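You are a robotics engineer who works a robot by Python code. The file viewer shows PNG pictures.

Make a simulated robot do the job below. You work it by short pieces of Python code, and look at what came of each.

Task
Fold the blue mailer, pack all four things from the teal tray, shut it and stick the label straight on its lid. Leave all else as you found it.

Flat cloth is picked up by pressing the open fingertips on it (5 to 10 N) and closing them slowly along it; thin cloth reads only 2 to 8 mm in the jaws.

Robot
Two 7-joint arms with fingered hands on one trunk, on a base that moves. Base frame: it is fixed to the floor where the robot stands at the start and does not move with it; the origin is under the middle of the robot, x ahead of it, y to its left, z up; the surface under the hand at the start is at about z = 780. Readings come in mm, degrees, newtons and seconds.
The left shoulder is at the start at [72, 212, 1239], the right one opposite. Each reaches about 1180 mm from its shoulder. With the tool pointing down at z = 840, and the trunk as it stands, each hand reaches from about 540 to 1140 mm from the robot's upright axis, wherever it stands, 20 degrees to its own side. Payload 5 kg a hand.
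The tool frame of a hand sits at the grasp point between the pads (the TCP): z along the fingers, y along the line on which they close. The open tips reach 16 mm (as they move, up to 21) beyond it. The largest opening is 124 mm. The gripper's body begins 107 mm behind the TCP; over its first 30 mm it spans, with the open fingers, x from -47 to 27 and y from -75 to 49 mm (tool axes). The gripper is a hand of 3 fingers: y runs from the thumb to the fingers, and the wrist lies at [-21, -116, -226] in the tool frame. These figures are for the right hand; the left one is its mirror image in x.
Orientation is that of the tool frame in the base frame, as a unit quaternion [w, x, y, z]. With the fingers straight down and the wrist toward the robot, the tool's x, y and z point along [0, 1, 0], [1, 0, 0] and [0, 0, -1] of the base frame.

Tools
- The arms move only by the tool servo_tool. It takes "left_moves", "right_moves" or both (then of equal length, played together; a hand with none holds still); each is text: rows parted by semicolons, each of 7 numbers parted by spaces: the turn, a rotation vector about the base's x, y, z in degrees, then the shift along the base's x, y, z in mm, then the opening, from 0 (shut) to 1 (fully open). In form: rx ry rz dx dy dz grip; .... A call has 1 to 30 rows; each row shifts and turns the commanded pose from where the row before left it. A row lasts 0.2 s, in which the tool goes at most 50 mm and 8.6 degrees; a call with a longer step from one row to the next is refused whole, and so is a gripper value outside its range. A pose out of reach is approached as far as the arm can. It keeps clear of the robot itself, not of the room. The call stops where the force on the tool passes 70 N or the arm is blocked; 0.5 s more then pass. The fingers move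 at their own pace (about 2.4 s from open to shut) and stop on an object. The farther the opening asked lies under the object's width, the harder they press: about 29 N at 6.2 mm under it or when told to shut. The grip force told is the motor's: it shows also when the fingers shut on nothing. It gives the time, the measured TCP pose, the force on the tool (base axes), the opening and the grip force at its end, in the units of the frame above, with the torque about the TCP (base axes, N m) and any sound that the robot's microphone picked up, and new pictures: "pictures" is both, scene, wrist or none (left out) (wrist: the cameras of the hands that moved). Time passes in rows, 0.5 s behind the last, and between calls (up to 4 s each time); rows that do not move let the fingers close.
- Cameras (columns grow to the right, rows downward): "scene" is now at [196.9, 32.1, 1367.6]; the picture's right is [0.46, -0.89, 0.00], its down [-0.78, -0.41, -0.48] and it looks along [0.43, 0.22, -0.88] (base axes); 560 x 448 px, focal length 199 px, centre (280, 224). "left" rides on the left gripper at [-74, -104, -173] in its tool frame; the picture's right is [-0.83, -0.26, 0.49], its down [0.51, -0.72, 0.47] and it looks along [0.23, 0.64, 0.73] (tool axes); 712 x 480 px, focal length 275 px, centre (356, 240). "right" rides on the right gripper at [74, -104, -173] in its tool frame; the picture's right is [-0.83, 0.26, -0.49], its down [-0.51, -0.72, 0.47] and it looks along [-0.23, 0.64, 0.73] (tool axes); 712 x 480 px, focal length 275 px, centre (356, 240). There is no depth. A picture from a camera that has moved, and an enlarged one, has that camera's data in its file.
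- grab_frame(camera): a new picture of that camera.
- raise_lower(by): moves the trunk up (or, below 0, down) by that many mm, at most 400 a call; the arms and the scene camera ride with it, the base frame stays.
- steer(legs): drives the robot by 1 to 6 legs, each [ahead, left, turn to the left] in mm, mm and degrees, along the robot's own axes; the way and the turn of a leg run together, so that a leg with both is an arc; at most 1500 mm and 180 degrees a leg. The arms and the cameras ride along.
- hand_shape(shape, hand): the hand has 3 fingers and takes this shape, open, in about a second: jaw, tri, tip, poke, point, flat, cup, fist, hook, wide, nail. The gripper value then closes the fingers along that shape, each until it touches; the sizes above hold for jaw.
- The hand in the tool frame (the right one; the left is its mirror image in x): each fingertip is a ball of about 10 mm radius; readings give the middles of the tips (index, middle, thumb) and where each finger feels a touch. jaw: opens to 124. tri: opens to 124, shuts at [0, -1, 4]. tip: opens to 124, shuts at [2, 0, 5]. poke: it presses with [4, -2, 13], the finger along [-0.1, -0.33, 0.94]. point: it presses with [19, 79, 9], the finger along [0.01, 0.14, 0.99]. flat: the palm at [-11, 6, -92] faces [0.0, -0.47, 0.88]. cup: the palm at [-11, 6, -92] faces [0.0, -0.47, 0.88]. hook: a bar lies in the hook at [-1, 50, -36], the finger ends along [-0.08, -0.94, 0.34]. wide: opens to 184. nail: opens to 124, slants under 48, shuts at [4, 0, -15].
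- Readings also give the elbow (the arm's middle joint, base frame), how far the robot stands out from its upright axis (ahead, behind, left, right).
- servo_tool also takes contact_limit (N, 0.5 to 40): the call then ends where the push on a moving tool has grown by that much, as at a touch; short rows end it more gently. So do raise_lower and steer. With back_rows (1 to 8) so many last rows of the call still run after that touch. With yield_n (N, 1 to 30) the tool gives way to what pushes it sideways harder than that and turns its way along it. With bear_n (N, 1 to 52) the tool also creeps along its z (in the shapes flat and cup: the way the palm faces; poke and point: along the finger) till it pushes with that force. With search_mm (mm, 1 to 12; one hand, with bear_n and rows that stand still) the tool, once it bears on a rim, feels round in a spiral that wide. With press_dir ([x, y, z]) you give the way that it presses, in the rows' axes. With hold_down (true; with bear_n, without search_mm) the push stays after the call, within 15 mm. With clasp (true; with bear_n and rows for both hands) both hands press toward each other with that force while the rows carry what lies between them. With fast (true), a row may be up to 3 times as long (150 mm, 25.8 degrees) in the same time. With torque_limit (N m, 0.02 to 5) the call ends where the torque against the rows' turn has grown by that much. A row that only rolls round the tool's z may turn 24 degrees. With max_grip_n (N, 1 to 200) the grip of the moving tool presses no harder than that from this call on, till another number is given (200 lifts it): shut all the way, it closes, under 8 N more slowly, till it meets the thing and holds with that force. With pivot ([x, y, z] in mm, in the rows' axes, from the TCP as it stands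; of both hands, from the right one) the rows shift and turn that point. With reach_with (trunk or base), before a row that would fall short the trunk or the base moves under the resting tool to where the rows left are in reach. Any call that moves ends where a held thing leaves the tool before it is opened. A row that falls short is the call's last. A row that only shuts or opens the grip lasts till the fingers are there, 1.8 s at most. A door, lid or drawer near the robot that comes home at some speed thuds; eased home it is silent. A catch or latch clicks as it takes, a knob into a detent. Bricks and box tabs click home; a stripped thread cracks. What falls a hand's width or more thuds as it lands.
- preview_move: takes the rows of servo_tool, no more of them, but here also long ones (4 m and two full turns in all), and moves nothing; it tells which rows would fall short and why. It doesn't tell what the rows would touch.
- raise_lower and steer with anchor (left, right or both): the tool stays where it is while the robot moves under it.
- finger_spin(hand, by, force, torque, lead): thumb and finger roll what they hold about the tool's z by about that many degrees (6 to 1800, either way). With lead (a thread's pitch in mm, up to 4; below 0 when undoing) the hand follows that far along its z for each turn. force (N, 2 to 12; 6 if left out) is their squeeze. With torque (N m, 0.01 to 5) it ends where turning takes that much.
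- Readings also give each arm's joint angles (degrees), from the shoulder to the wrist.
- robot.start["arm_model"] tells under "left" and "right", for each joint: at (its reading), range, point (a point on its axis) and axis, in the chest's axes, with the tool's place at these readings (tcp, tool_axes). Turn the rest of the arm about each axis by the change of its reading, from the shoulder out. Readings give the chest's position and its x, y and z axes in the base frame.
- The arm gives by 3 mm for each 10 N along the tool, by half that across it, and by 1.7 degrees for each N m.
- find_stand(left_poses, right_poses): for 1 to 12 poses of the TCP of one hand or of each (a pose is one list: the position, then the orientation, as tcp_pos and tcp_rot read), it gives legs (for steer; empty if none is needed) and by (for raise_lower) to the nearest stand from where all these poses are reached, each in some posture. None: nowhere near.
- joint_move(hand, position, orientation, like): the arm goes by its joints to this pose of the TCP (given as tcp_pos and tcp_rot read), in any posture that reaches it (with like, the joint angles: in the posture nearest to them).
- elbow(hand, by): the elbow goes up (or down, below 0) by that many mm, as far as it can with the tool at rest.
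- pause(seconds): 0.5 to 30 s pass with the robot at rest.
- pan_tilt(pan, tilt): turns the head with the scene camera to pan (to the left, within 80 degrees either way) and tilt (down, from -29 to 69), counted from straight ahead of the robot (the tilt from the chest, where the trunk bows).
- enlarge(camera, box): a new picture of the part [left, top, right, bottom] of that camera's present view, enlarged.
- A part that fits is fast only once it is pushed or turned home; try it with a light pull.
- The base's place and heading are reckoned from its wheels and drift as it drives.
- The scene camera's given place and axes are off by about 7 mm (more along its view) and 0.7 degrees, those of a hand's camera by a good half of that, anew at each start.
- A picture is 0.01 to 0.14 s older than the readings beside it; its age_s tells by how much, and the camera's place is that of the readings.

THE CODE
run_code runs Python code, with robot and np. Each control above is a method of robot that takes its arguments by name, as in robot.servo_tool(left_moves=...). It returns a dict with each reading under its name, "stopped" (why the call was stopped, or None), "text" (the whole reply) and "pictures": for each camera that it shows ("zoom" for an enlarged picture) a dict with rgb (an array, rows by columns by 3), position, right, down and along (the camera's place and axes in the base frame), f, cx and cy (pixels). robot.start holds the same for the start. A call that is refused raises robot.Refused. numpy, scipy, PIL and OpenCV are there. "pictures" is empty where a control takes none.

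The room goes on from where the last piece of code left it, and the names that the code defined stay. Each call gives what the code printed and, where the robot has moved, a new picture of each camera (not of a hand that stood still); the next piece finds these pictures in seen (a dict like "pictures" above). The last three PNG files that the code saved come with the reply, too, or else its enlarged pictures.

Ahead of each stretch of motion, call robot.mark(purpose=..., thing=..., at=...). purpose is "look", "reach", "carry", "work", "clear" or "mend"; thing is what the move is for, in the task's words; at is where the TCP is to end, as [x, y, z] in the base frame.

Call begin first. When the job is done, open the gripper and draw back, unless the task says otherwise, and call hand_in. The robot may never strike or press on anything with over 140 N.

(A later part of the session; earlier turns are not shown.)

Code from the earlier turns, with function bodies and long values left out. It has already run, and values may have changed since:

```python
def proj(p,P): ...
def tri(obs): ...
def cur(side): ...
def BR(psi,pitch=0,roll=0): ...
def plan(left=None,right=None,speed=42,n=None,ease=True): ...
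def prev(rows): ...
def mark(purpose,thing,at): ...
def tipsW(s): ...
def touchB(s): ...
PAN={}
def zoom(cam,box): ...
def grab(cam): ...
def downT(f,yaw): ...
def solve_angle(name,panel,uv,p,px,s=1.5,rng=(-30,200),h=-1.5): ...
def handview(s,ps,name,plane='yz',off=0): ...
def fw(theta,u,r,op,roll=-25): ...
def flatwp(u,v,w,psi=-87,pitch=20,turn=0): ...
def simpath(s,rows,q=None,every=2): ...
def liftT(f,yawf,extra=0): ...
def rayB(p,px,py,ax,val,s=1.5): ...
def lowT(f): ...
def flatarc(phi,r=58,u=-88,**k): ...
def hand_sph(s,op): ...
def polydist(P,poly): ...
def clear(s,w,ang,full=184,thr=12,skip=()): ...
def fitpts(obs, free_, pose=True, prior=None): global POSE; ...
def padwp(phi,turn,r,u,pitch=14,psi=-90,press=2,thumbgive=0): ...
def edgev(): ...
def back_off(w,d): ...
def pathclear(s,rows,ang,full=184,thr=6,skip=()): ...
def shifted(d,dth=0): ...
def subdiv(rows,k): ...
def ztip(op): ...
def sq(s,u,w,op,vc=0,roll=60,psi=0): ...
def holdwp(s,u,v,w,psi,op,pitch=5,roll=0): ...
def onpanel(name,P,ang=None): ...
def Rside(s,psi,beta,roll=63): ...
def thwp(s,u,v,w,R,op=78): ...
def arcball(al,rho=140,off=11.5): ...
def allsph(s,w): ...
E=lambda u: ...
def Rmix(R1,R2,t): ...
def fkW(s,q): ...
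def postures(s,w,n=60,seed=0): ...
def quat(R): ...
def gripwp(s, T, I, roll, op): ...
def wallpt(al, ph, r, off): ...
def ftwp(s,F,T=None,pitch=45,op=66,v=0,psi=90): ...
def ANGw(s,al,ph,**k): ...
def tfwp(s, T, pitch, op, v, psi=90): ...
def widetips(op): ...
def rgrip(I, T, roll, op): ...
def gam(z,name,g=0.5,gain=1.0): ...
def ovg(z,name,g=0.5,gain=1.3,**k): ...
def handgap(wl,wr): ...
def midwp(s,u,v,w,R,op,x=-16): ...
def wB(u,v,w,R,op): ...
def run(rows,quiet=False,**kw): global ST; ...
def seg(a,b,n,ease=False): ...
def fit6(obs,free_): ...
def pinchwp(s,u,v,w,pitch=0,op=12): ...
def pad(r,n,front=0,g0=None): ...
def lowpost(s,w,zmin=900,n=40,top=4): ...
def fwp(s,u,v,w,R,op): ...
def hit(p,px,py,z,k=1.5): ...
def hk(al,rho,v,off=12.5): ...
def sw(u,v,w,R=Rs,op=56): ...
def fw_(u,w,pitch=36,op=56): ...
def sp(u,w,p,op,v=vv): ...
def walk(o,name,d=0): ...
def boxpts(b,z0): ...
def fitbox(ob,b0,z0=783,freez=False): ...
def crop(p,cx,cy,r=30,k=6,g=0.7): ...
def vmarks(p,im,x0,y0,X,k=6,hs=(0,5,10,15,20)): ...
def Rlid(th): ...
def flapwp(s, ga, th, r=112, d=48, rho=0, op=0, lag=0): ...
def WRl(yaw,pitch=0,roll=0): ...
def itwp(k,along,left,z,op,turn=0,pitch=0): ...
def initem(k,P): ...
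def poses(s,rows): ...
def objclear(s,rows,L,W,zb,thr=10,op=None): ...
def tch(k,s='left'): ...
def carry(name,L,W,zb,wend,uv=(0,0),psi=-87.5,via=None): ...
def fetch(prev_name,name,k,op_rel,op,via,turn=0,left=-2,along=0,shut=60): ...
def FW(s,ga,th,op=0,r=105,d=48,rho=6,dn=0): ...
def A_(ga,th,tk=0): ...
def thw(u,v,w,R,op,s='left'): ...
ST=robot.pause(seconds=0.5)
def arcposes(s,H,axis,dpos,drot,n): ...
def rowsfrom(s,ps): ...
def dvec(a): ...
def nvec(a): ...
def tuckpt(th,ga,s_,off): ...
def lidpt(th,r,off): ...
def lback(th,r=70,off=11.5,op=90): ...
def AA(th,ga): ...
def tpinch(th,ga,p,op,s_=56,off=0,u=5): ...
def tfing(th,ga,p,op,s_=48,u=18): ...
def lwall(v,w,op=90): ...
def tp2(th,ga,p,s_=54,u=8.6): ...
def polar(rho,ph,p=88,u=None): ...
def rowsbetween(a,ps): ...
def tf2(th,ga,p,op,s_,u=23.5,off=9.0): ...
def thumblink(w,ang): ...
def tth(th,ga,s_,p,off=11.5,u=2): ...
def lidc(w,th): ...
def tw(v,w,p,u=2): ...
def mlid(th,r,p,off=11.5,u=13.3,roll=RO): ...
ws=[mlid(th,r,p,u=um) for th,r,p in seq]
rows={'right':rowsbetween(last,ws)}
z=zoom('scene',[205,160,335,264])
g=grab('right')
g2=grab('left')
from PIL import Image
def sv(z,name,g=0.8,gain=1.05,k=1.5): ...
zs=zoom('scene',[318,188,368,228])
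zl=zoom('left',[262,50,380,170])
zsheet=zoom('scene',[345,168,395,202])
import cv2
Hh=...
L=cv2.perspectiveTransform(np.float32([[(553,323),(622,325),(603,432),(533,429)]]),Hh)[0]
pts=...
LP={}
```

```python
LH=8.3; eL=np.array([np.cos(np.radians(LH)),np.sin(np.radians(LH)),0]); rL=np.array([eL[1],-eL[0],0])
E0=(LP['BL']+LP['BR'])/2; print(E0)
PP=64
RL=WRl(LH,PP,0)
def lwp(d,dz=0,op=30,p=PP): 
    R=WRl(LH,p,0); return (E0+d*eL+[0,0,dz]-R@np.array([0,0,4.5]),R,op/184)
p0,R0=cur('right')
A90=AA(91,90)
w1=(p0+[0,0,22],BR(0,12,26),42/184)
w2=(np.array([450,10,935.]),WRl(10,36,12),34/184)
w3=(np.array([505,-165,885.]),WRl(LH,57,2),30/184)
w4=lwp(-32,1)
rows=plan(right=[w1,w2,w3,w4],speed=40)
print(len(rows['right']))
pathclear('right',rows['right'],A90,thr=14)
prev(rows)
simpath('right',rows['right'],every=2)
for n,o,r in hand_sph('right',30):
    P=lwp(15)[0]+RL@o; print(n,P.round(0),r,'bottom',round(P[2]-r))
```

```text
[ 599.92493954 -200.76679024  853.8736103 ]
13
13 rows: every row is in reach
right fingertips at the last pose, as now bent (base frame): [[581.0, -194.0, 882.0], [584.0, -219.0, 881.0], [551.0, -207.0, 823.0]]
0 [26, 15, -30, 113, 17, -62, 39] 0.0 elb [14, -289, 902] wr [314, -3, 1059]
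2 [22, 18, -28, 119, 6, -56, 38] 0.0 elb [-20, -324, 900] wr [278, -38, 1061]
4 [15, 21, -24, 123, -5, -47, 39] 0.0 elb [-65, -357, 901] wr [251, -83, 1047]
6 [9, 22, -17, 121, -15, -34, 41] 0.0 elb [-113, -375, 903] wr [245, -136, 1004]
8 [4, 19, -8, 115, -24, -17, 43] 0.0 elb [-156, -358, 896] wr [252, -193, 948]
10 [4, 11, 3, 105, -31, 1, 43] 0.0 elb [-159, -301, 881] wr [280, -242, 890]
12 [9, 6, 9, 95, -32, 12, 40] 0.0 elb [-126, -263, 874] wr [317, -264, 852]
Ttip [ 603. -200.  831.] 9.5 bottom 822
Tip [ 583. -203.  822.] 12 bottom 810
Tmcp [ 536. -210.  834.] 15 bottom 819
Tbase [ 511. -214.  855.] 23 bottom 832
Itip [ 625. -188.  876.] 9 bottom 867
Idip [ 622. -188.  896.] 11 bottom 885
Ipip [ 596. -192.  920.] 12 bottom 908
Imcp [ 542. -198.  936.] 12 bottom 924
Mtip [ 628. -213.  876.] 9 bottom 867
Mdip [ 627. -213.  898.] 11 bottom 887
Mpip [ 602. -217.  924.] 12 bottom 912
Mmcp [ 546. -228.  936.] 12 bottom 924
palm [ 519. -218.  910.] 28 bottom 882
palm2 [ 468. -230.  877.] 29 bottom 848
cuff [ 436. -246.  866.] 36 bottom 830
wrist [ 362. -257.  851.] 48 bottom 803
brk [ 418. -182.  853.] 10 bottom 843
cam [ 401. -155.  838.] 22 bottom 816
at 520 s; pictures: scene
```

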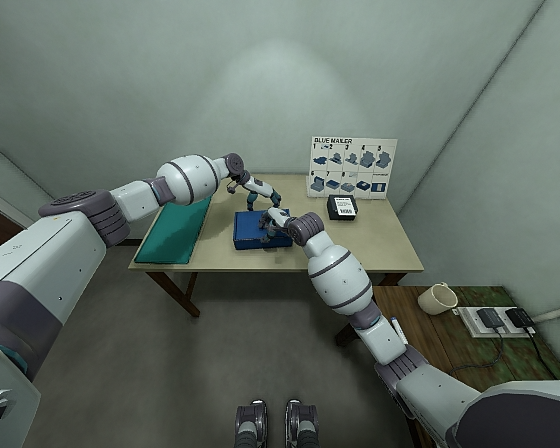

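```python
mark('reach','label on the dispenser',w4[0])
run(rows)
zs=zoom('scene',[305,188,375,244]); sv(zs,'a.png',0.7)
zl=zoom('left',[262,10,420,170]); sv(zl,'b.png',0.8)
z=zoom('scene',[215,185,310,261]); ovg(z,'c.png',0.8,1.1,ang=AA(91,90),only=['lid','F','oL','oR'])
```

```text
t 523.0 stopped: None
  left [580.4 180.8 850.2] box [ 9.8 93.6 67.2] F [-0.3, -0.2, -1.2] T [-0.02, 0.0, 0.02] open 91.1 0.1 q [79, 28, -81, 64, 104, -55, -59] elb [172, 467, 1178]
  right [ 564.5 -204.6  853.5] box [379.9 -14.9  70.5] F [0.5, -0.9, -0.6] T [-0.02, 0.0, 0.03] open 29.8 0.0 q [9, 7, 8, 95, -29, 12, 37] elb [-127, -264, 876]
   | left_fingertips: [[-9.1, 55.3, 5.1], [16.3, 54.4, 5.0], [0.2, -54.9, 4.2]]
   | right_fingertips: [[8.5, 23.3, 5.0], [-15.0, 24.2, 4.6], [0.2, -26.5, 3.9]]
   | right joints allow a turn about the tool's z of: [50.0, -270.0]
at 523 s; pictures: scene, right, a.png, b.png, c.png
```

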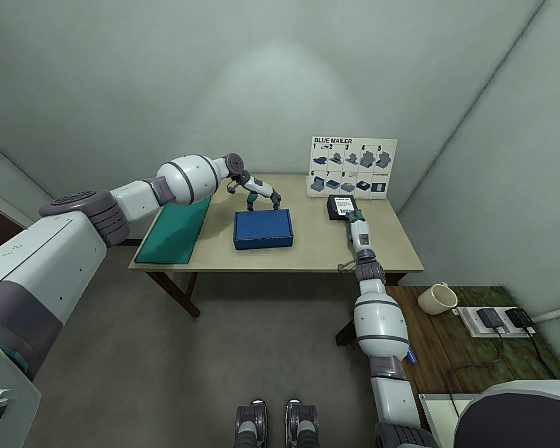

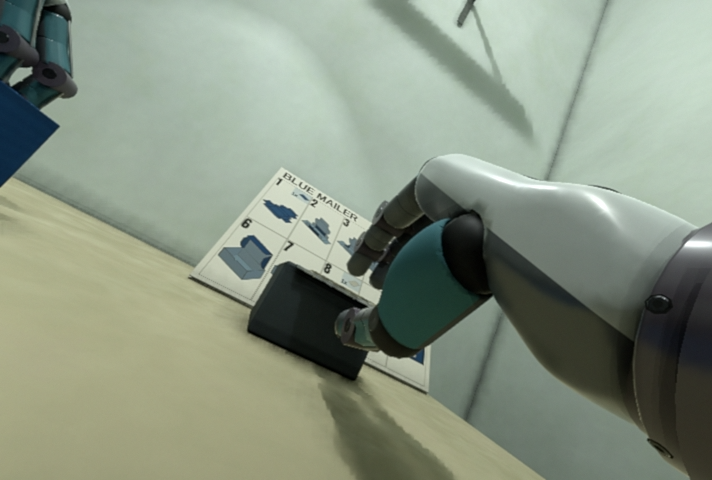

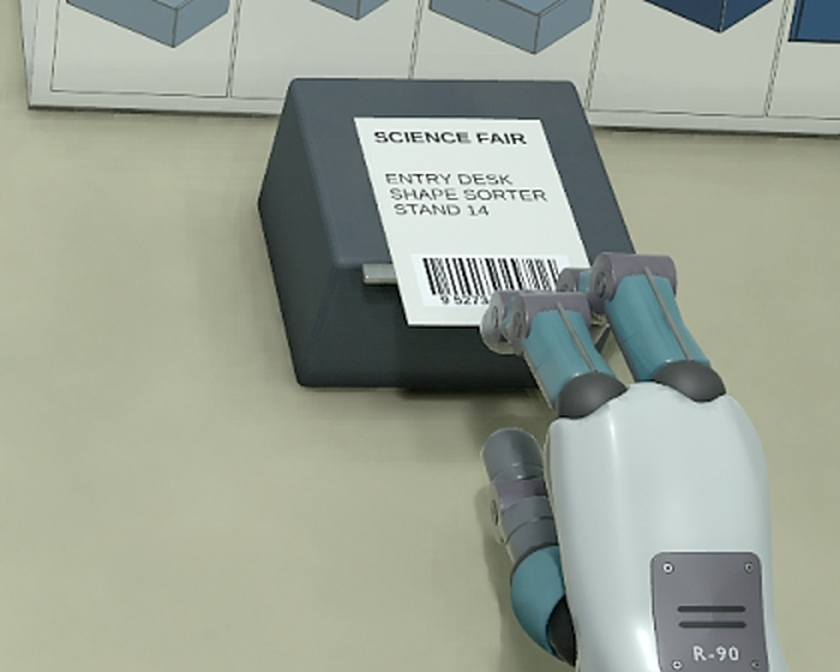

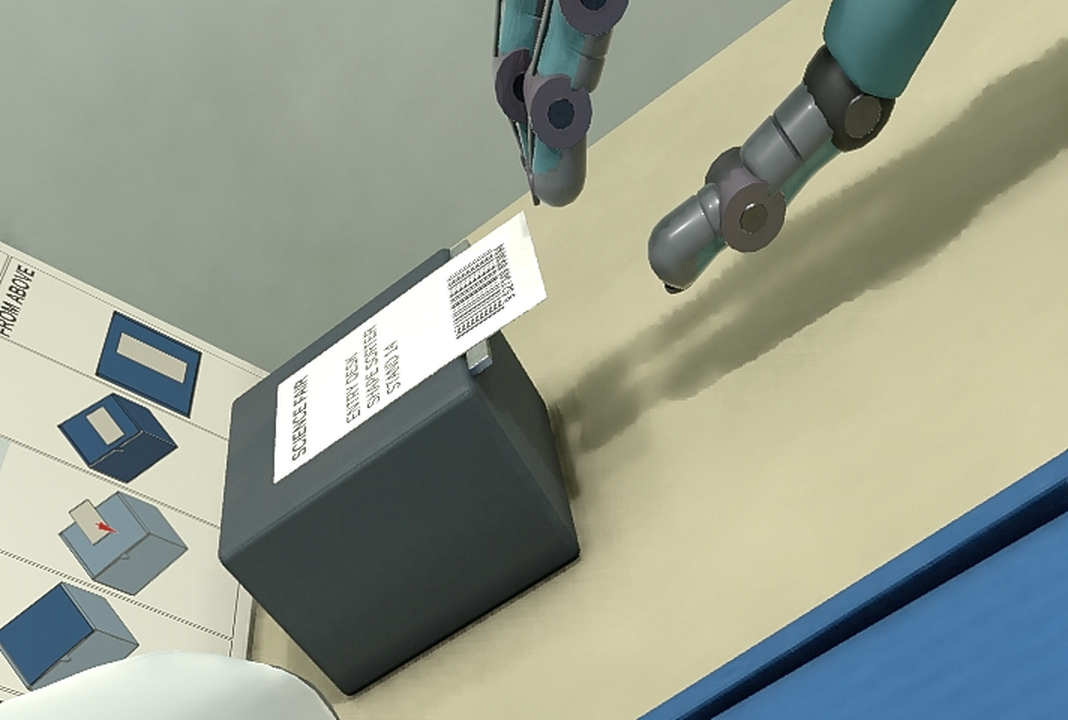

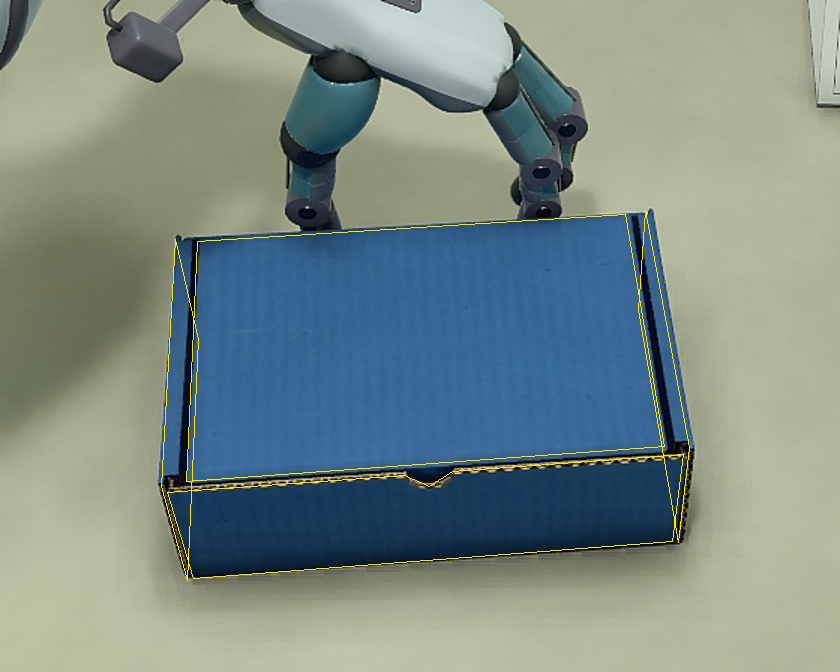

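```python
from PIL import ImageDraw
def dots(z,name,P=(),polys=(),g=0.8,gain=1.05,k=1.5,r=10):
    im=np.clip(255*gain*(z['rgb']/255.)**g,0,255).astype(np.uint8)
    I=Image.fromarray(im); I=I.resize((int(I.width*k),int(I.height*k)),Image.LANCZOS); D=ImageDraw.Draw(I)
    for X in P:
        c=proj(z,X)*k; rr=r*z['f']/((X-z['position'])@z['along'])*k
        D.ellipse([c[0]-rr,c[1]-rr,c[0]+rr,c[1]+rr],outline=(255,255,0))
    for Q in polys:
        c=proj(z,np.array(Q))*k; D.line([tuple(x) for x in c]+[tuple(c[0])],fill=(255,0,0))
    I.save(name)
LAB=[LP[k] for k in ('TL','TR','BR','BL')]
T=tipsW('right'); print(T.round(1))
dots(zs,'a.png',T,[LAB]); dots(zl,'b.png',T,[LAB])
zr=zoom('right',[260,225,420,360]); dots(zr,'c.png',T,[LAB],g=0.6)
```

```text
[[ 578.  -194.1  872.2]
 [ 581.3 -217.3  873.2]
 [ 556.3 -205.6  828. ]]
at 523 s; pictures: a.png, b.png, c.png
```

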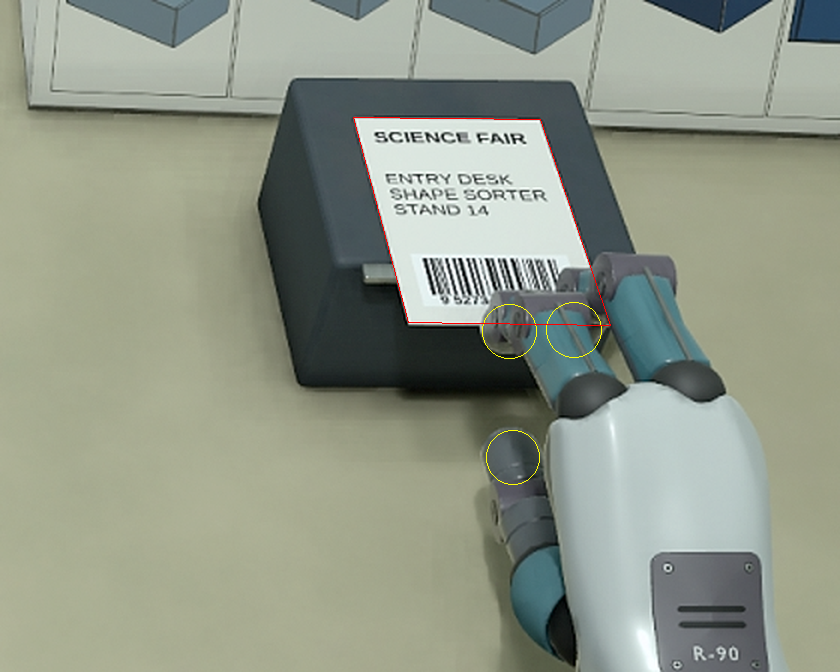

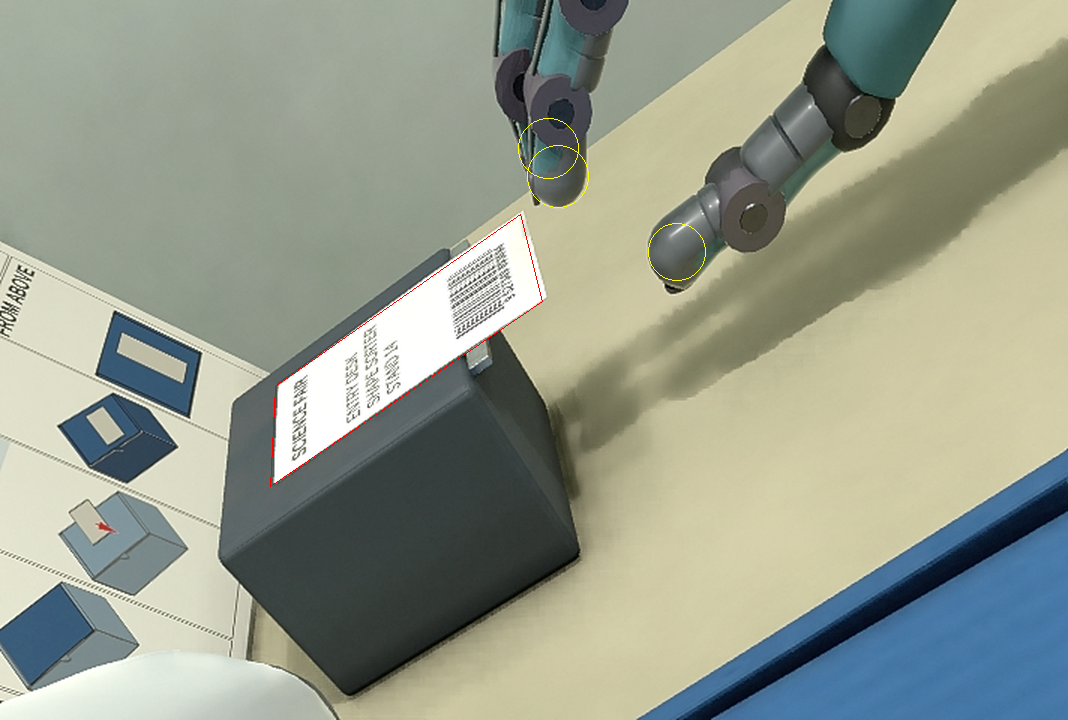

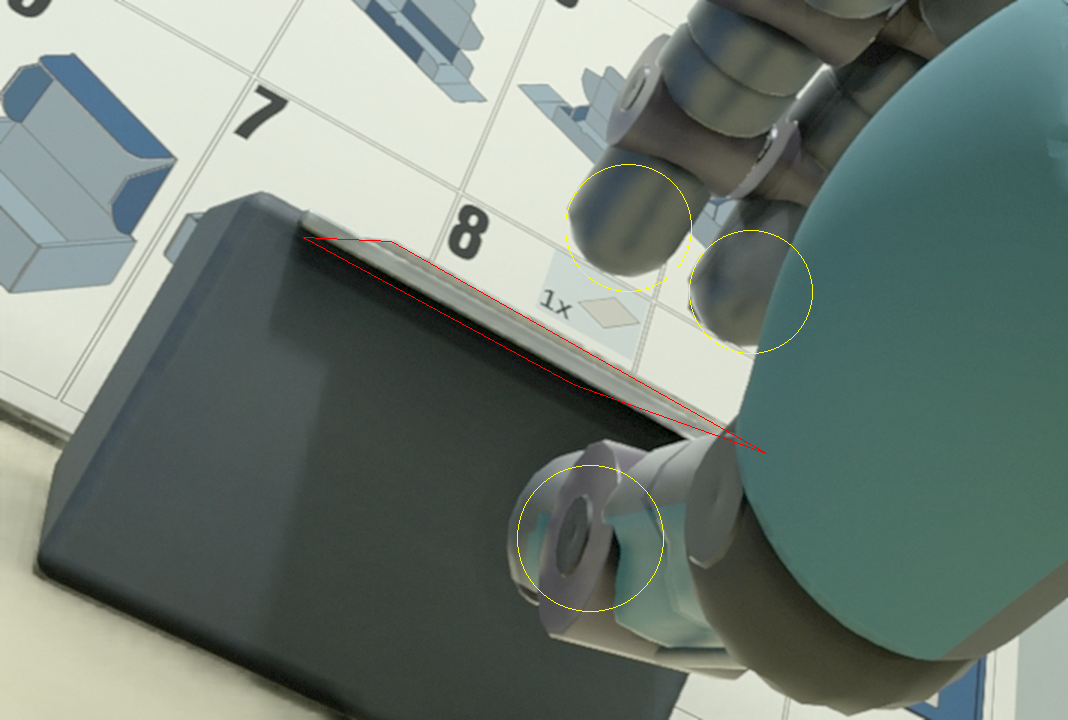

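```python
w=lwp(15,1.0,op=24)
mark('reach','label: pinch its free end',w[0])
r=plan(right=[w],speed=16)['right']
r=np.vstack([r,[0,0,0,0,0,0,0]])
run({'right':r},max_grip_n=8)
print(ST['right_touch'])
zs=zoom('scene',[305,188,375,244]); dots(zs,'a.png',[],[LAB],g=0.7)
zl=zoom('left',[262,10,420,170]); dots(zl,'b.png',[],[LAB])
zr=zoom('right',[260,225,420,360]); dots(zr,'c.png',[],[],g=0.6)
```

```text
t 525.5 stopped: None
  left [580.4 180.8 850. ] box [ 9.8 93.6 67. ] F [0.2, 0.7, -0.4] T [-0.01, 0.0, 0.0] open 91.1 0.0 q [79, 28, -81, 64, 104, -55, -59] elb [172, 467, 1178]
  right [ 609.2 -201.   858.6] box [387.2  29.3  75.6] F [0.7, -0.6, 2.5] T [0.02, -0.04, 0.03] open 0.0 7.8 q [14, 8, 7, 90, -29, 12, 37] elb [-80, -267, 879]
   | left_fingertips: [[-9.1, 55.3, 5.1], [16.3, 54.4, 5.0], [0.2, -54.9, 4.2]]
   | right_fingertips: [[9.2, 8.6, 4.6], [-15.4, 9.1, 4.2], [-0.3, -10.0, 3.7]]
   | right_touch: [[8.9, 1.0, 7.6], [-14.7, 1.2, 8.4], [-0.5, -4.4, -3.1]]
   | right joints allow a turn about the tool's z of: [50.0, -270.0]
[[8.9, 1.0, 7.6], [-14.7, 1.2, 8.4], [-0.5, -4.4, -3.1]]
at 526 s; pictures: scene, right, a.png, b.png, c.png
```

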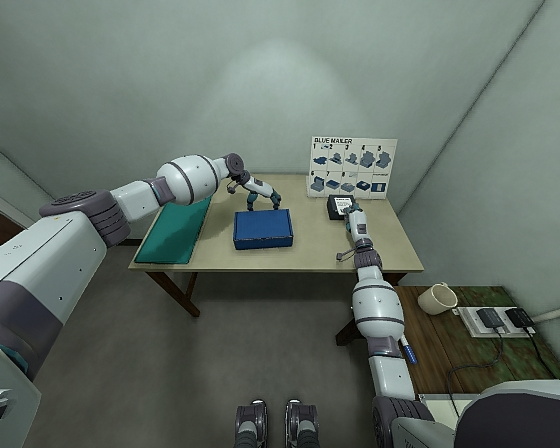

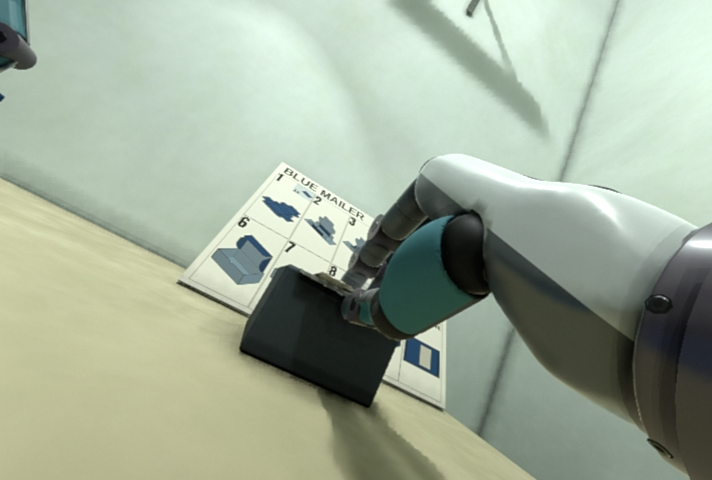

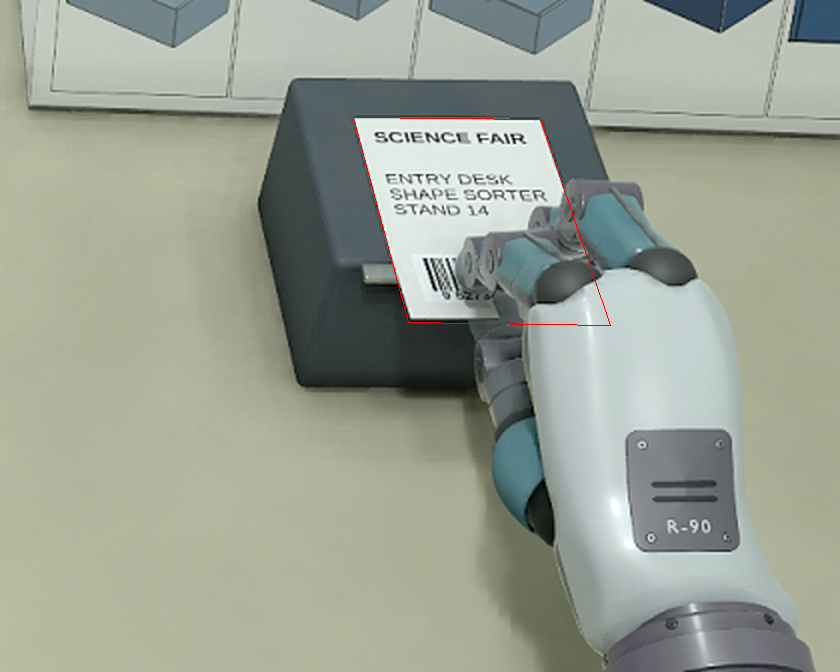

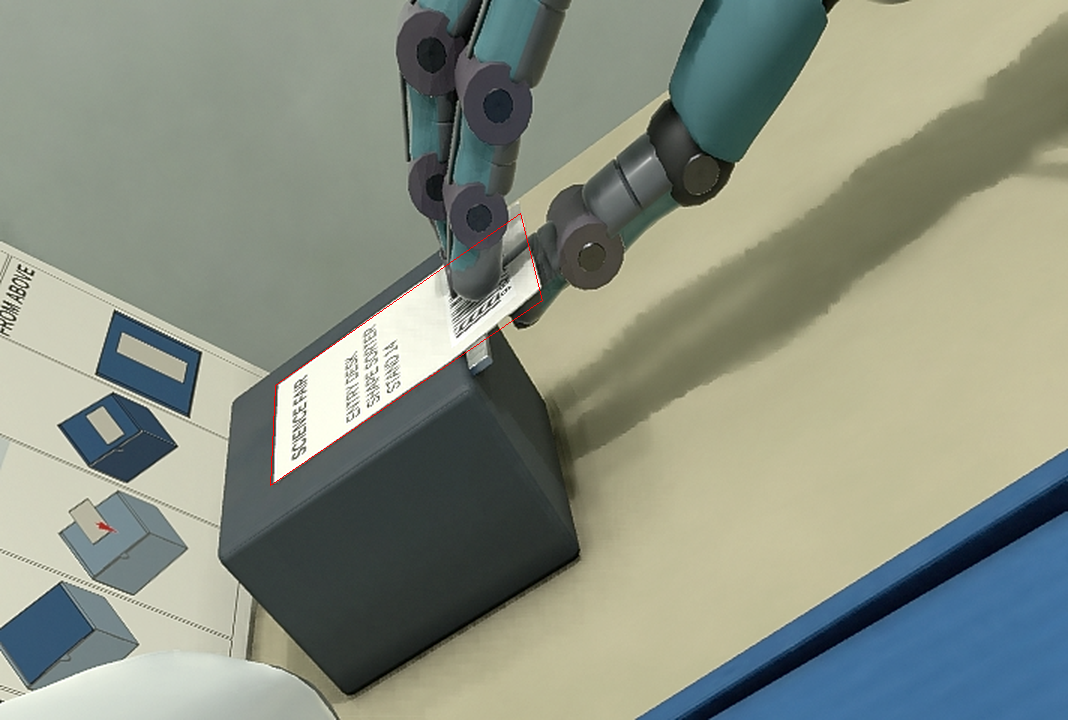

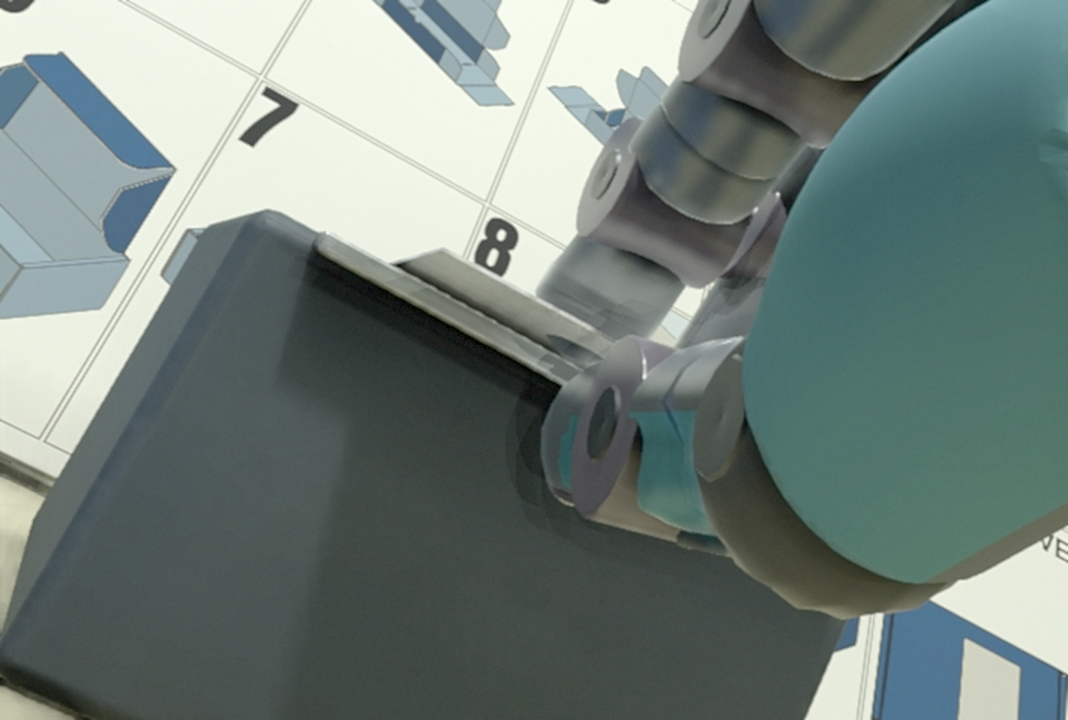

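```python
p0,R0=cur('right')
w=(p0-22*eL+[0,0,26],WRl(LH,70,0),0)
mark('work','label: pull it off the dispenser',w[0])
run(plan(right=[w],speed=7,ease=False),contact_limit=7,max_grip_n=12)
print(ST['right_touch'])
zs=zoom('scene',[305,188,375,244]); dots(zs,'a.png',[],[LAB],g=0.7)
zl=zoom('left',[262,10,420,170]); dots(zl,'b.png',[],[LAB])
zr=zoom('right',[260,225,420,360]); dots(zr,'c.png',[],[],g=0.6)
```

```text
t 526.5 stopped: stopped in row 2 (right hand): the force on the tool changed by as much as was asked; the commanded pose now lies on the row's line, as far along as the tool got
  left [580.2 180.4 849.9] box [10.1 93.3 66.9] F [1.2, -0.2, -0.9] T [-0.02, 0.02, 0.02] open 91.1 0.2 q [79, 28, -81, 64, 104, -55, -59] elb [172, 467, 1178]
  right [ 606.3 -199.8  862.9] box [385.3  26.8  79.9] F [-2.0, -1.3, 3.9] T [0.02, -0.04, 0.03] open 0.0 11.9 q [14, 7, 8, 90, -32, 13, 39] elb [-81, -258, 877]
   | left_fingertips: [[-9.1, 55.3, 5.1], [16.3, 54.4, 5.0], [0.2, -54.9, 4.2]]
   | right_fingertips: [[8.9, 5.9, 5.1], [-15.7, 7.2, 2.9], [-0.6, -10.4, 2.7]]
   | right_touch: [[8.6, -0.3, 7.4], [-14.9, -1.1, 6.4], [0.2, -2.4, 1.2]]
   | right joints allow a turn about the tool's z of: [50.0, -270.0]
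   | stopped in row 2 (right hand): the force on the tool changed by as much as was asked; the commanded pose now lies on the row's line, as far along as the tool got
[[8.6, -0.3, 7.4], [-14.9, -1.1, 6.4], [0.2, -2.4, 1.2]]
at 527 s; pictures: scene, right, a.png, b.png, c.png
```

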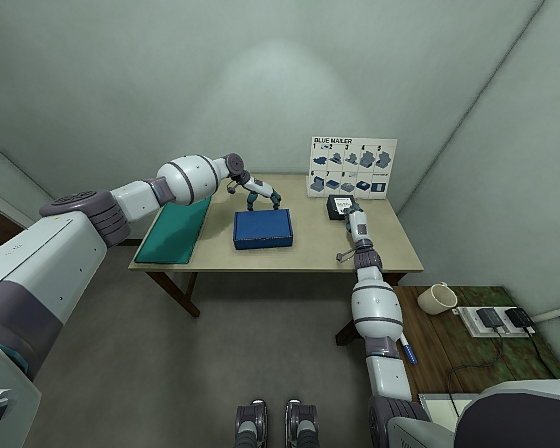

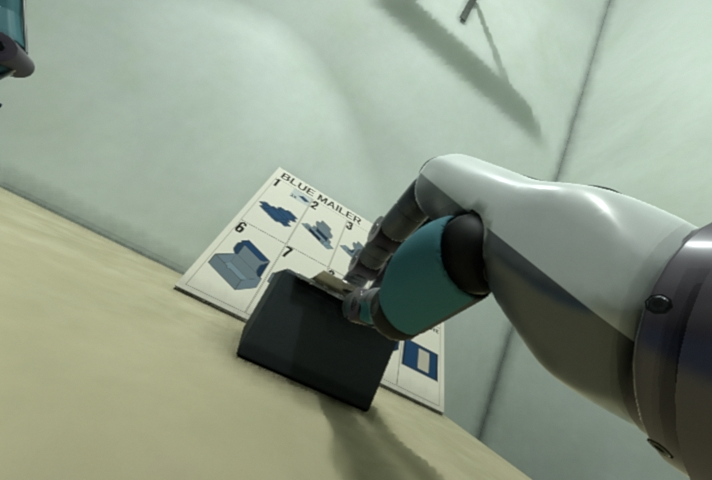

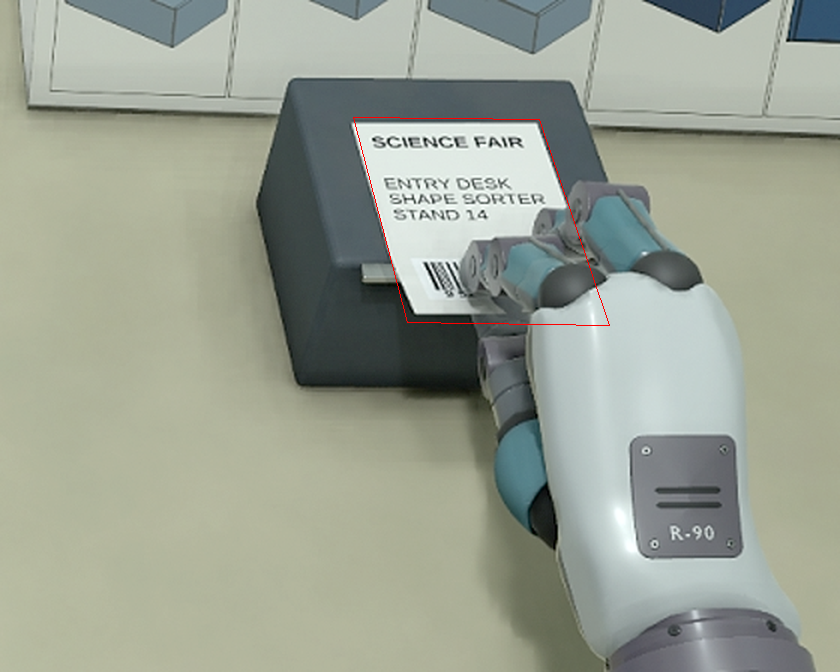

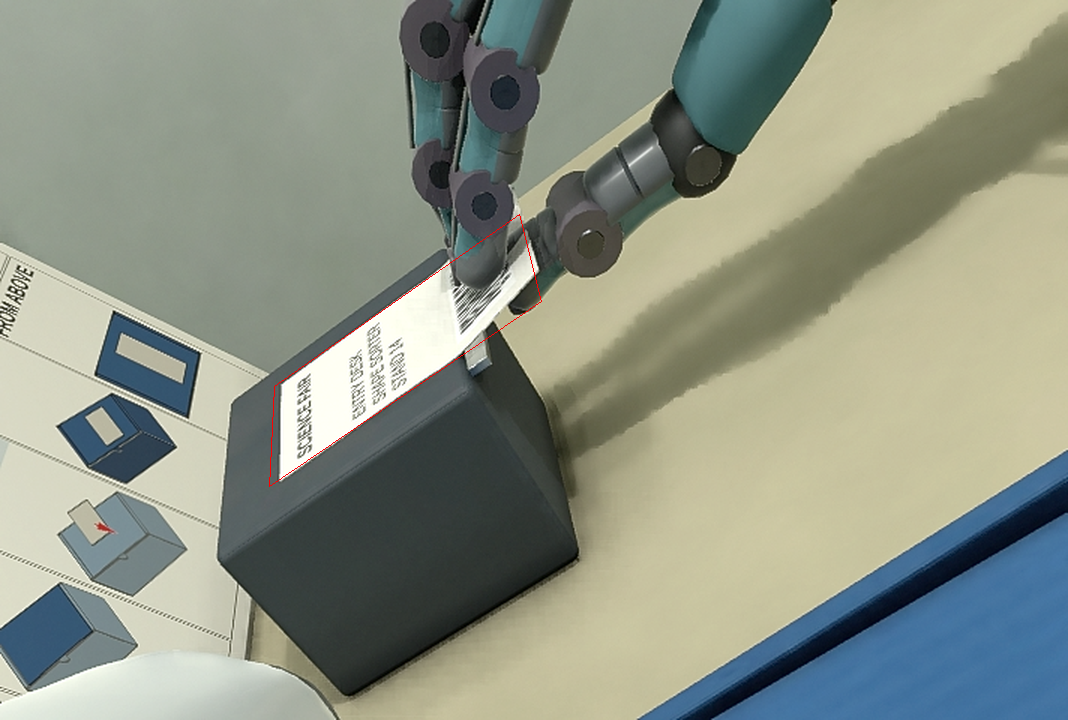

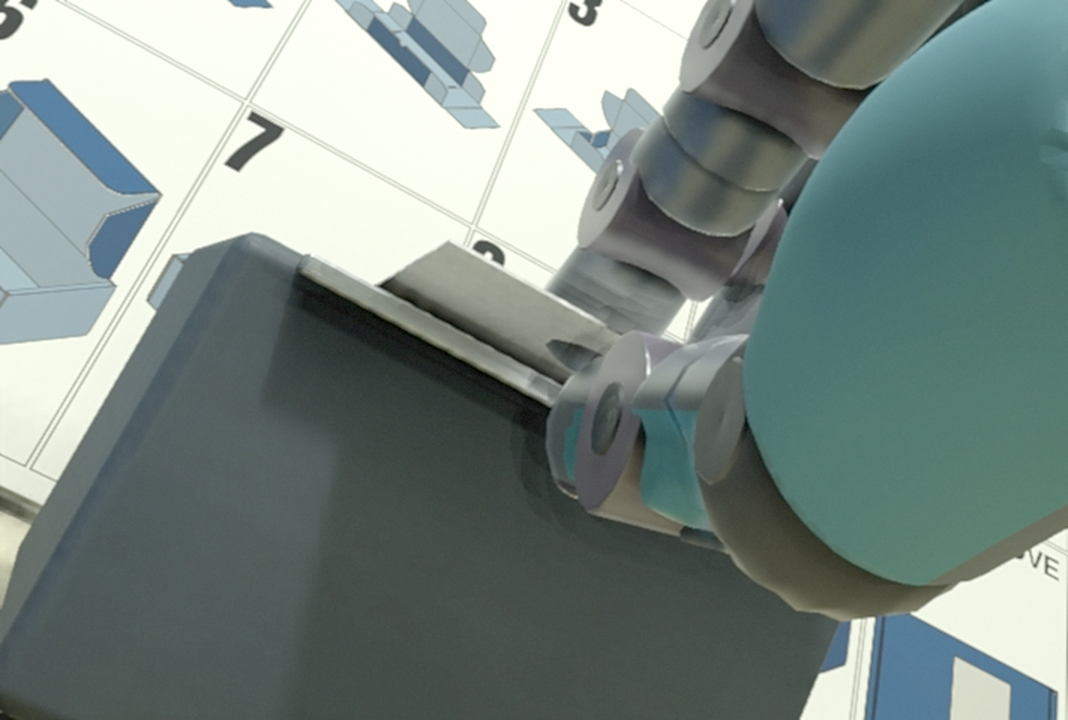

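```python
p0,R0=cur('right')
wa=(p0-8*eL+[0,0,20],WRl(LH,72,0),0)
w=(np.array([545,-165,950.]),WRl(10,80,0),0)
mark('carry','label: lift it off the dispenser',w[0])
rows=plan(right=[wa,w],speed=22)
prev(rows)
run(rows)
print(ST['right_touch'])
zs=zoom('scene',[300,170,385,238]); dots(zs,'a.png',[],[LAB],g=0.7)
zl=grab('left'); dots(zl,'b.png',[],[LAB])
zr=zoom('right',[240,215,420,360]); dots(zr,'c.png',[],[],g=0.6)
```

```text
8 rows: every row is in reach
right fingertips at the last pose, as now bent (base frame): [[551.0, -156.0, 953.0], [554.0, -180.0, 954.0], [548.0, -165.0, 938.0]]
t 528.6 stopped: None
  left [579.8 180.5 849.7] box [ 9.9 93.  66.7] F [0.0, 0.6, 0.1] T [-0.01, -0.02, 0.0] open 91.1 0.0 q [79, 28, -81, 64, 104, -55, -59] elb [172, 467, 1178]
  right [ 547.3 -164.9  948.2] box [337.2 -22.  165.2] F [-0.1, 0.8, 0.6] T [-0.03, 0.03, -0.02] open 0.0 12.3 q [10, -1, 11, 99, -27, 26, 31] elb [-134, -206, 872]
   | left_fingertips: [[-9.1, 55.3, 5.1], [16.3, 54.4, 5.0], [0.2, -54.9, 4.2]]
   | left_touch: [[-19.4, 57.8, -10.3], -, -]
   | right_fingertips: [[7.1, 5.5, 4.7], [-15.7, 7.2, 2.9], [-0.6, -10.4, 2.7]]
   | right_touch: [[7.4, -2.1, 4.0], [-13.0, 0.6, 3.8], [0.0, -2.7, 2.5]]
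   | right joints allow a turn about the tool's z of: [50.0, -90.0]
[[7.4, -2.1, 4.0], [-13.0, 0.6, 3.8], [0.0, -2.7, 2.5]]
at 529 s; pictures: scene, right, a.png, b.png, c.png
```

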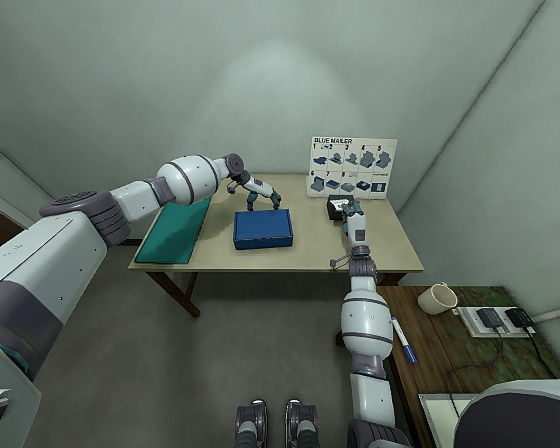

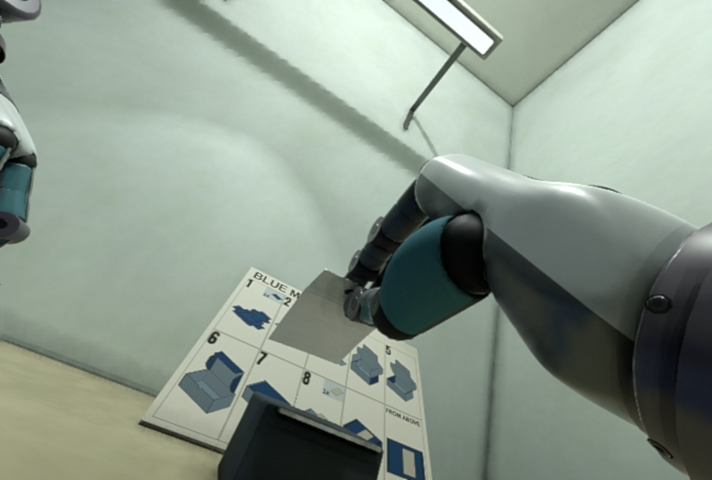

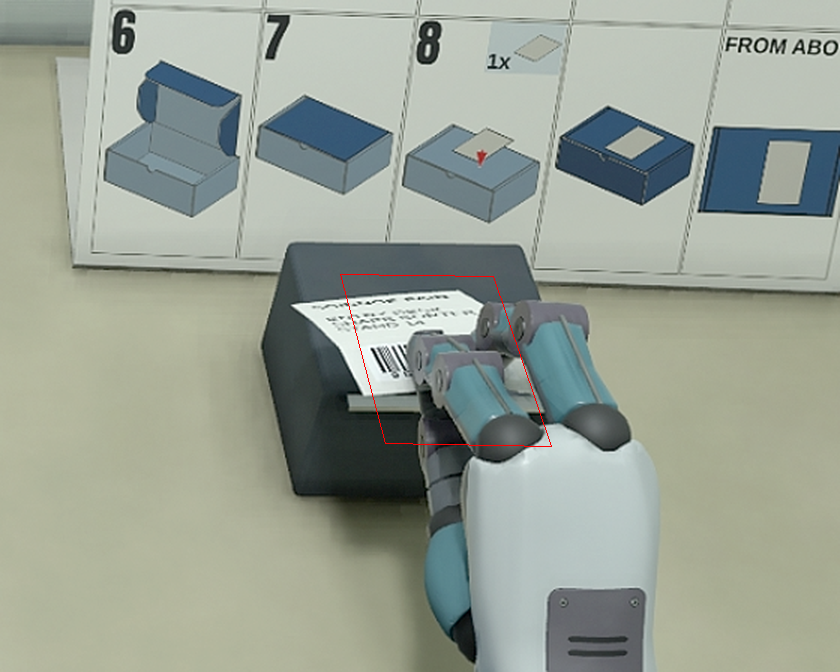

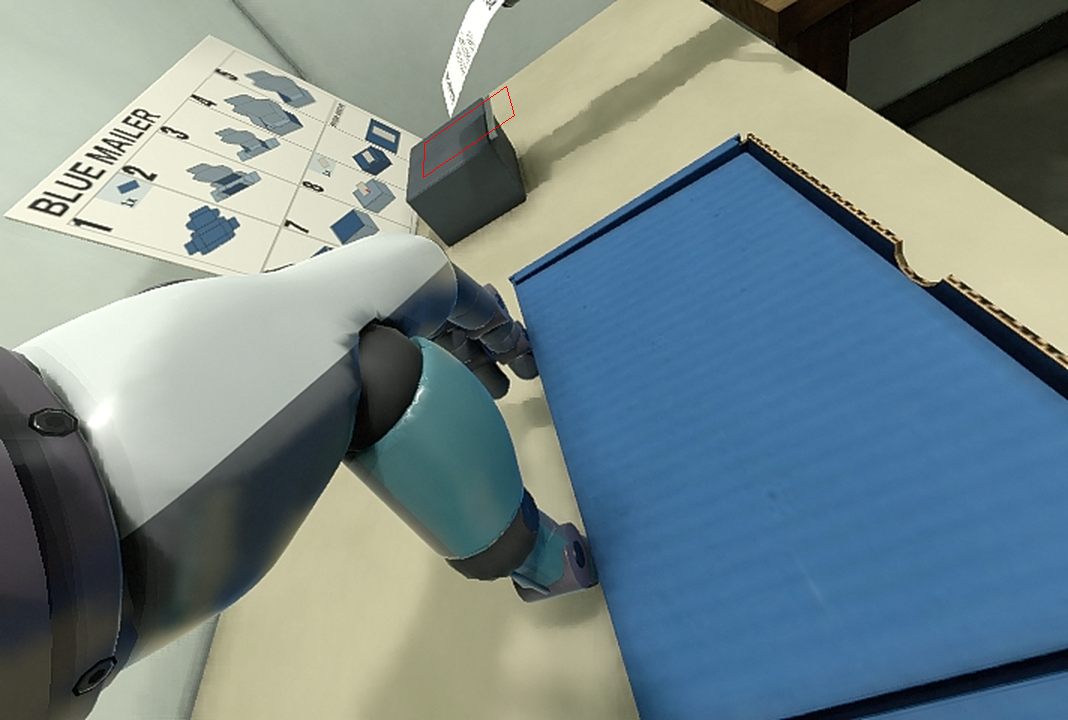

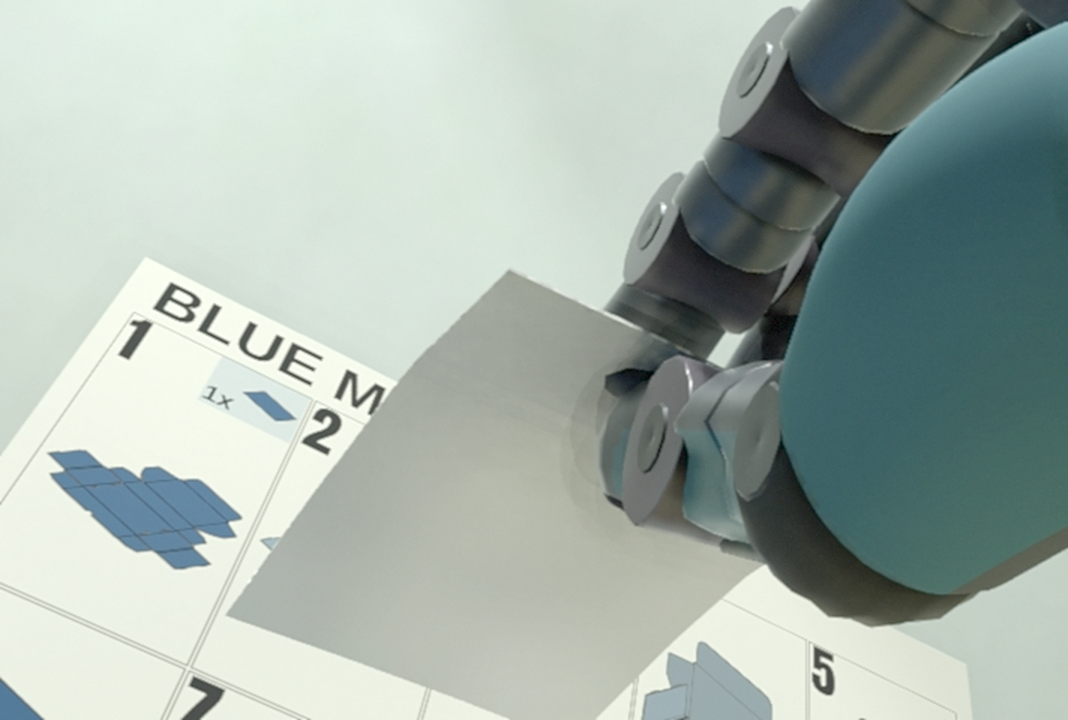

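```python
gr=grab('right'); p,R=cur('right')
obs={'BL':[(zs,360/1.5,396/1.5),(zr,510/1.5,269/1.5)],
     'TL':[(zs,291/1.5,303/1.5),(zr,226/1.5,613/1.5),(zl,451/1.5,116/1.5)],
     'TR':[(zs,460/1.5,290/1.5),(gr,340,364),(zl,442/1.5,83/1.5)],
     'kL':[(zs,335/1.5,338/1.5),(zr,416/1.5,361/1.5)]}
LT={}
for k,o in obs.items():
    X,e=tri(o); LT[k]=R.T@(X-p); print(k,X.round(1),np.round(e,1),'tool',LT[k].round(1))
print(np.linalg.norm(LT['TL']-LT['TR']),np.linalg.norm(LT['BL']-LT['kL']),np.linalg.norm(LT['TL']-LT['kL']))
zr2=zoom('right',[255,255,385,375]); dots(zr2,'a.png',[],[[p+R@LT[k] for k in ('BL','kL','TL','TR')]],g=0.8)
zb=zoom('scene',[222,195,302,259]); sv(zb,'b.png',0.8,1.1)
zs2=zoom('scene',[322,190,366,225]); dots(zs2,'c.png',[],[[p+R@LT[k] for k in ('BL','kL','TL','TR')]],g=0.8)
print({k:PAN[k] for k in ('lid','F','oL')})
```

```text
BL [ 529.8 -128.2  944.9] [0.5 0.5] tool [ 39.2  -5.1 -10.3]
TL [ 629.6 -111.5  900.3] [1.1 1.2 1.1] tool [ 38.6 -32.   97. ]
TR [ 645.9 -187.   905.5] [0.6 1.  0.8] tool [-38.7 -26.3  99.3]
kL [ 568.9 -121.4  939. ] [1. 1.] tool [39.1 -4.2 29.8]
77.48234760270846 40.11085037858258 72.70947936706024
{'lid': {'parent': 'B', 'hp': array([  0. , 154. ,  -1.5]), 'ax': array([1., 0., 0.]), 'poly': array([[-109.5,  154. ,   -1.5],
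       [ 109.5,  154. ,   -1.5],
       [ 109.5,  303. ,   -1.5],
       [-109.5,  303. ,   -1.5]])}, 'F': {'parent': 'base', 'hp': array([  0. , -76.3,  -1.5]), 'ax': array([-1.,  0.,  0.]), 'poly': array([[-117.3,  -76.3,   -1.5],
       [ 117.3,  -76.3,   -1.5],
       [ 117.3, -153.8,   -1.5],
       [  11. , -153.8,   -1.5],
       [   0. , -143. ,   -1.5],
       [ -11. , -153.8,   -1.5],
       [-117.3, -153.8,   -1.5]])}, 'oL': {'parent': 'base', 'hp': array([-120.3,    0. ,   -1.5]), 'ax': array([0., 1., 0.]), 'poly': array([[-120.3,  -77.3,   -1.5],
       [-198.5,  -77.3,   -1.5],
       [-198.5,   77.3,   -1.5],
       [-120.3,   77.3,   -1.5]])}}
at 529 s; pictures: a.png, b.png, c.png
```

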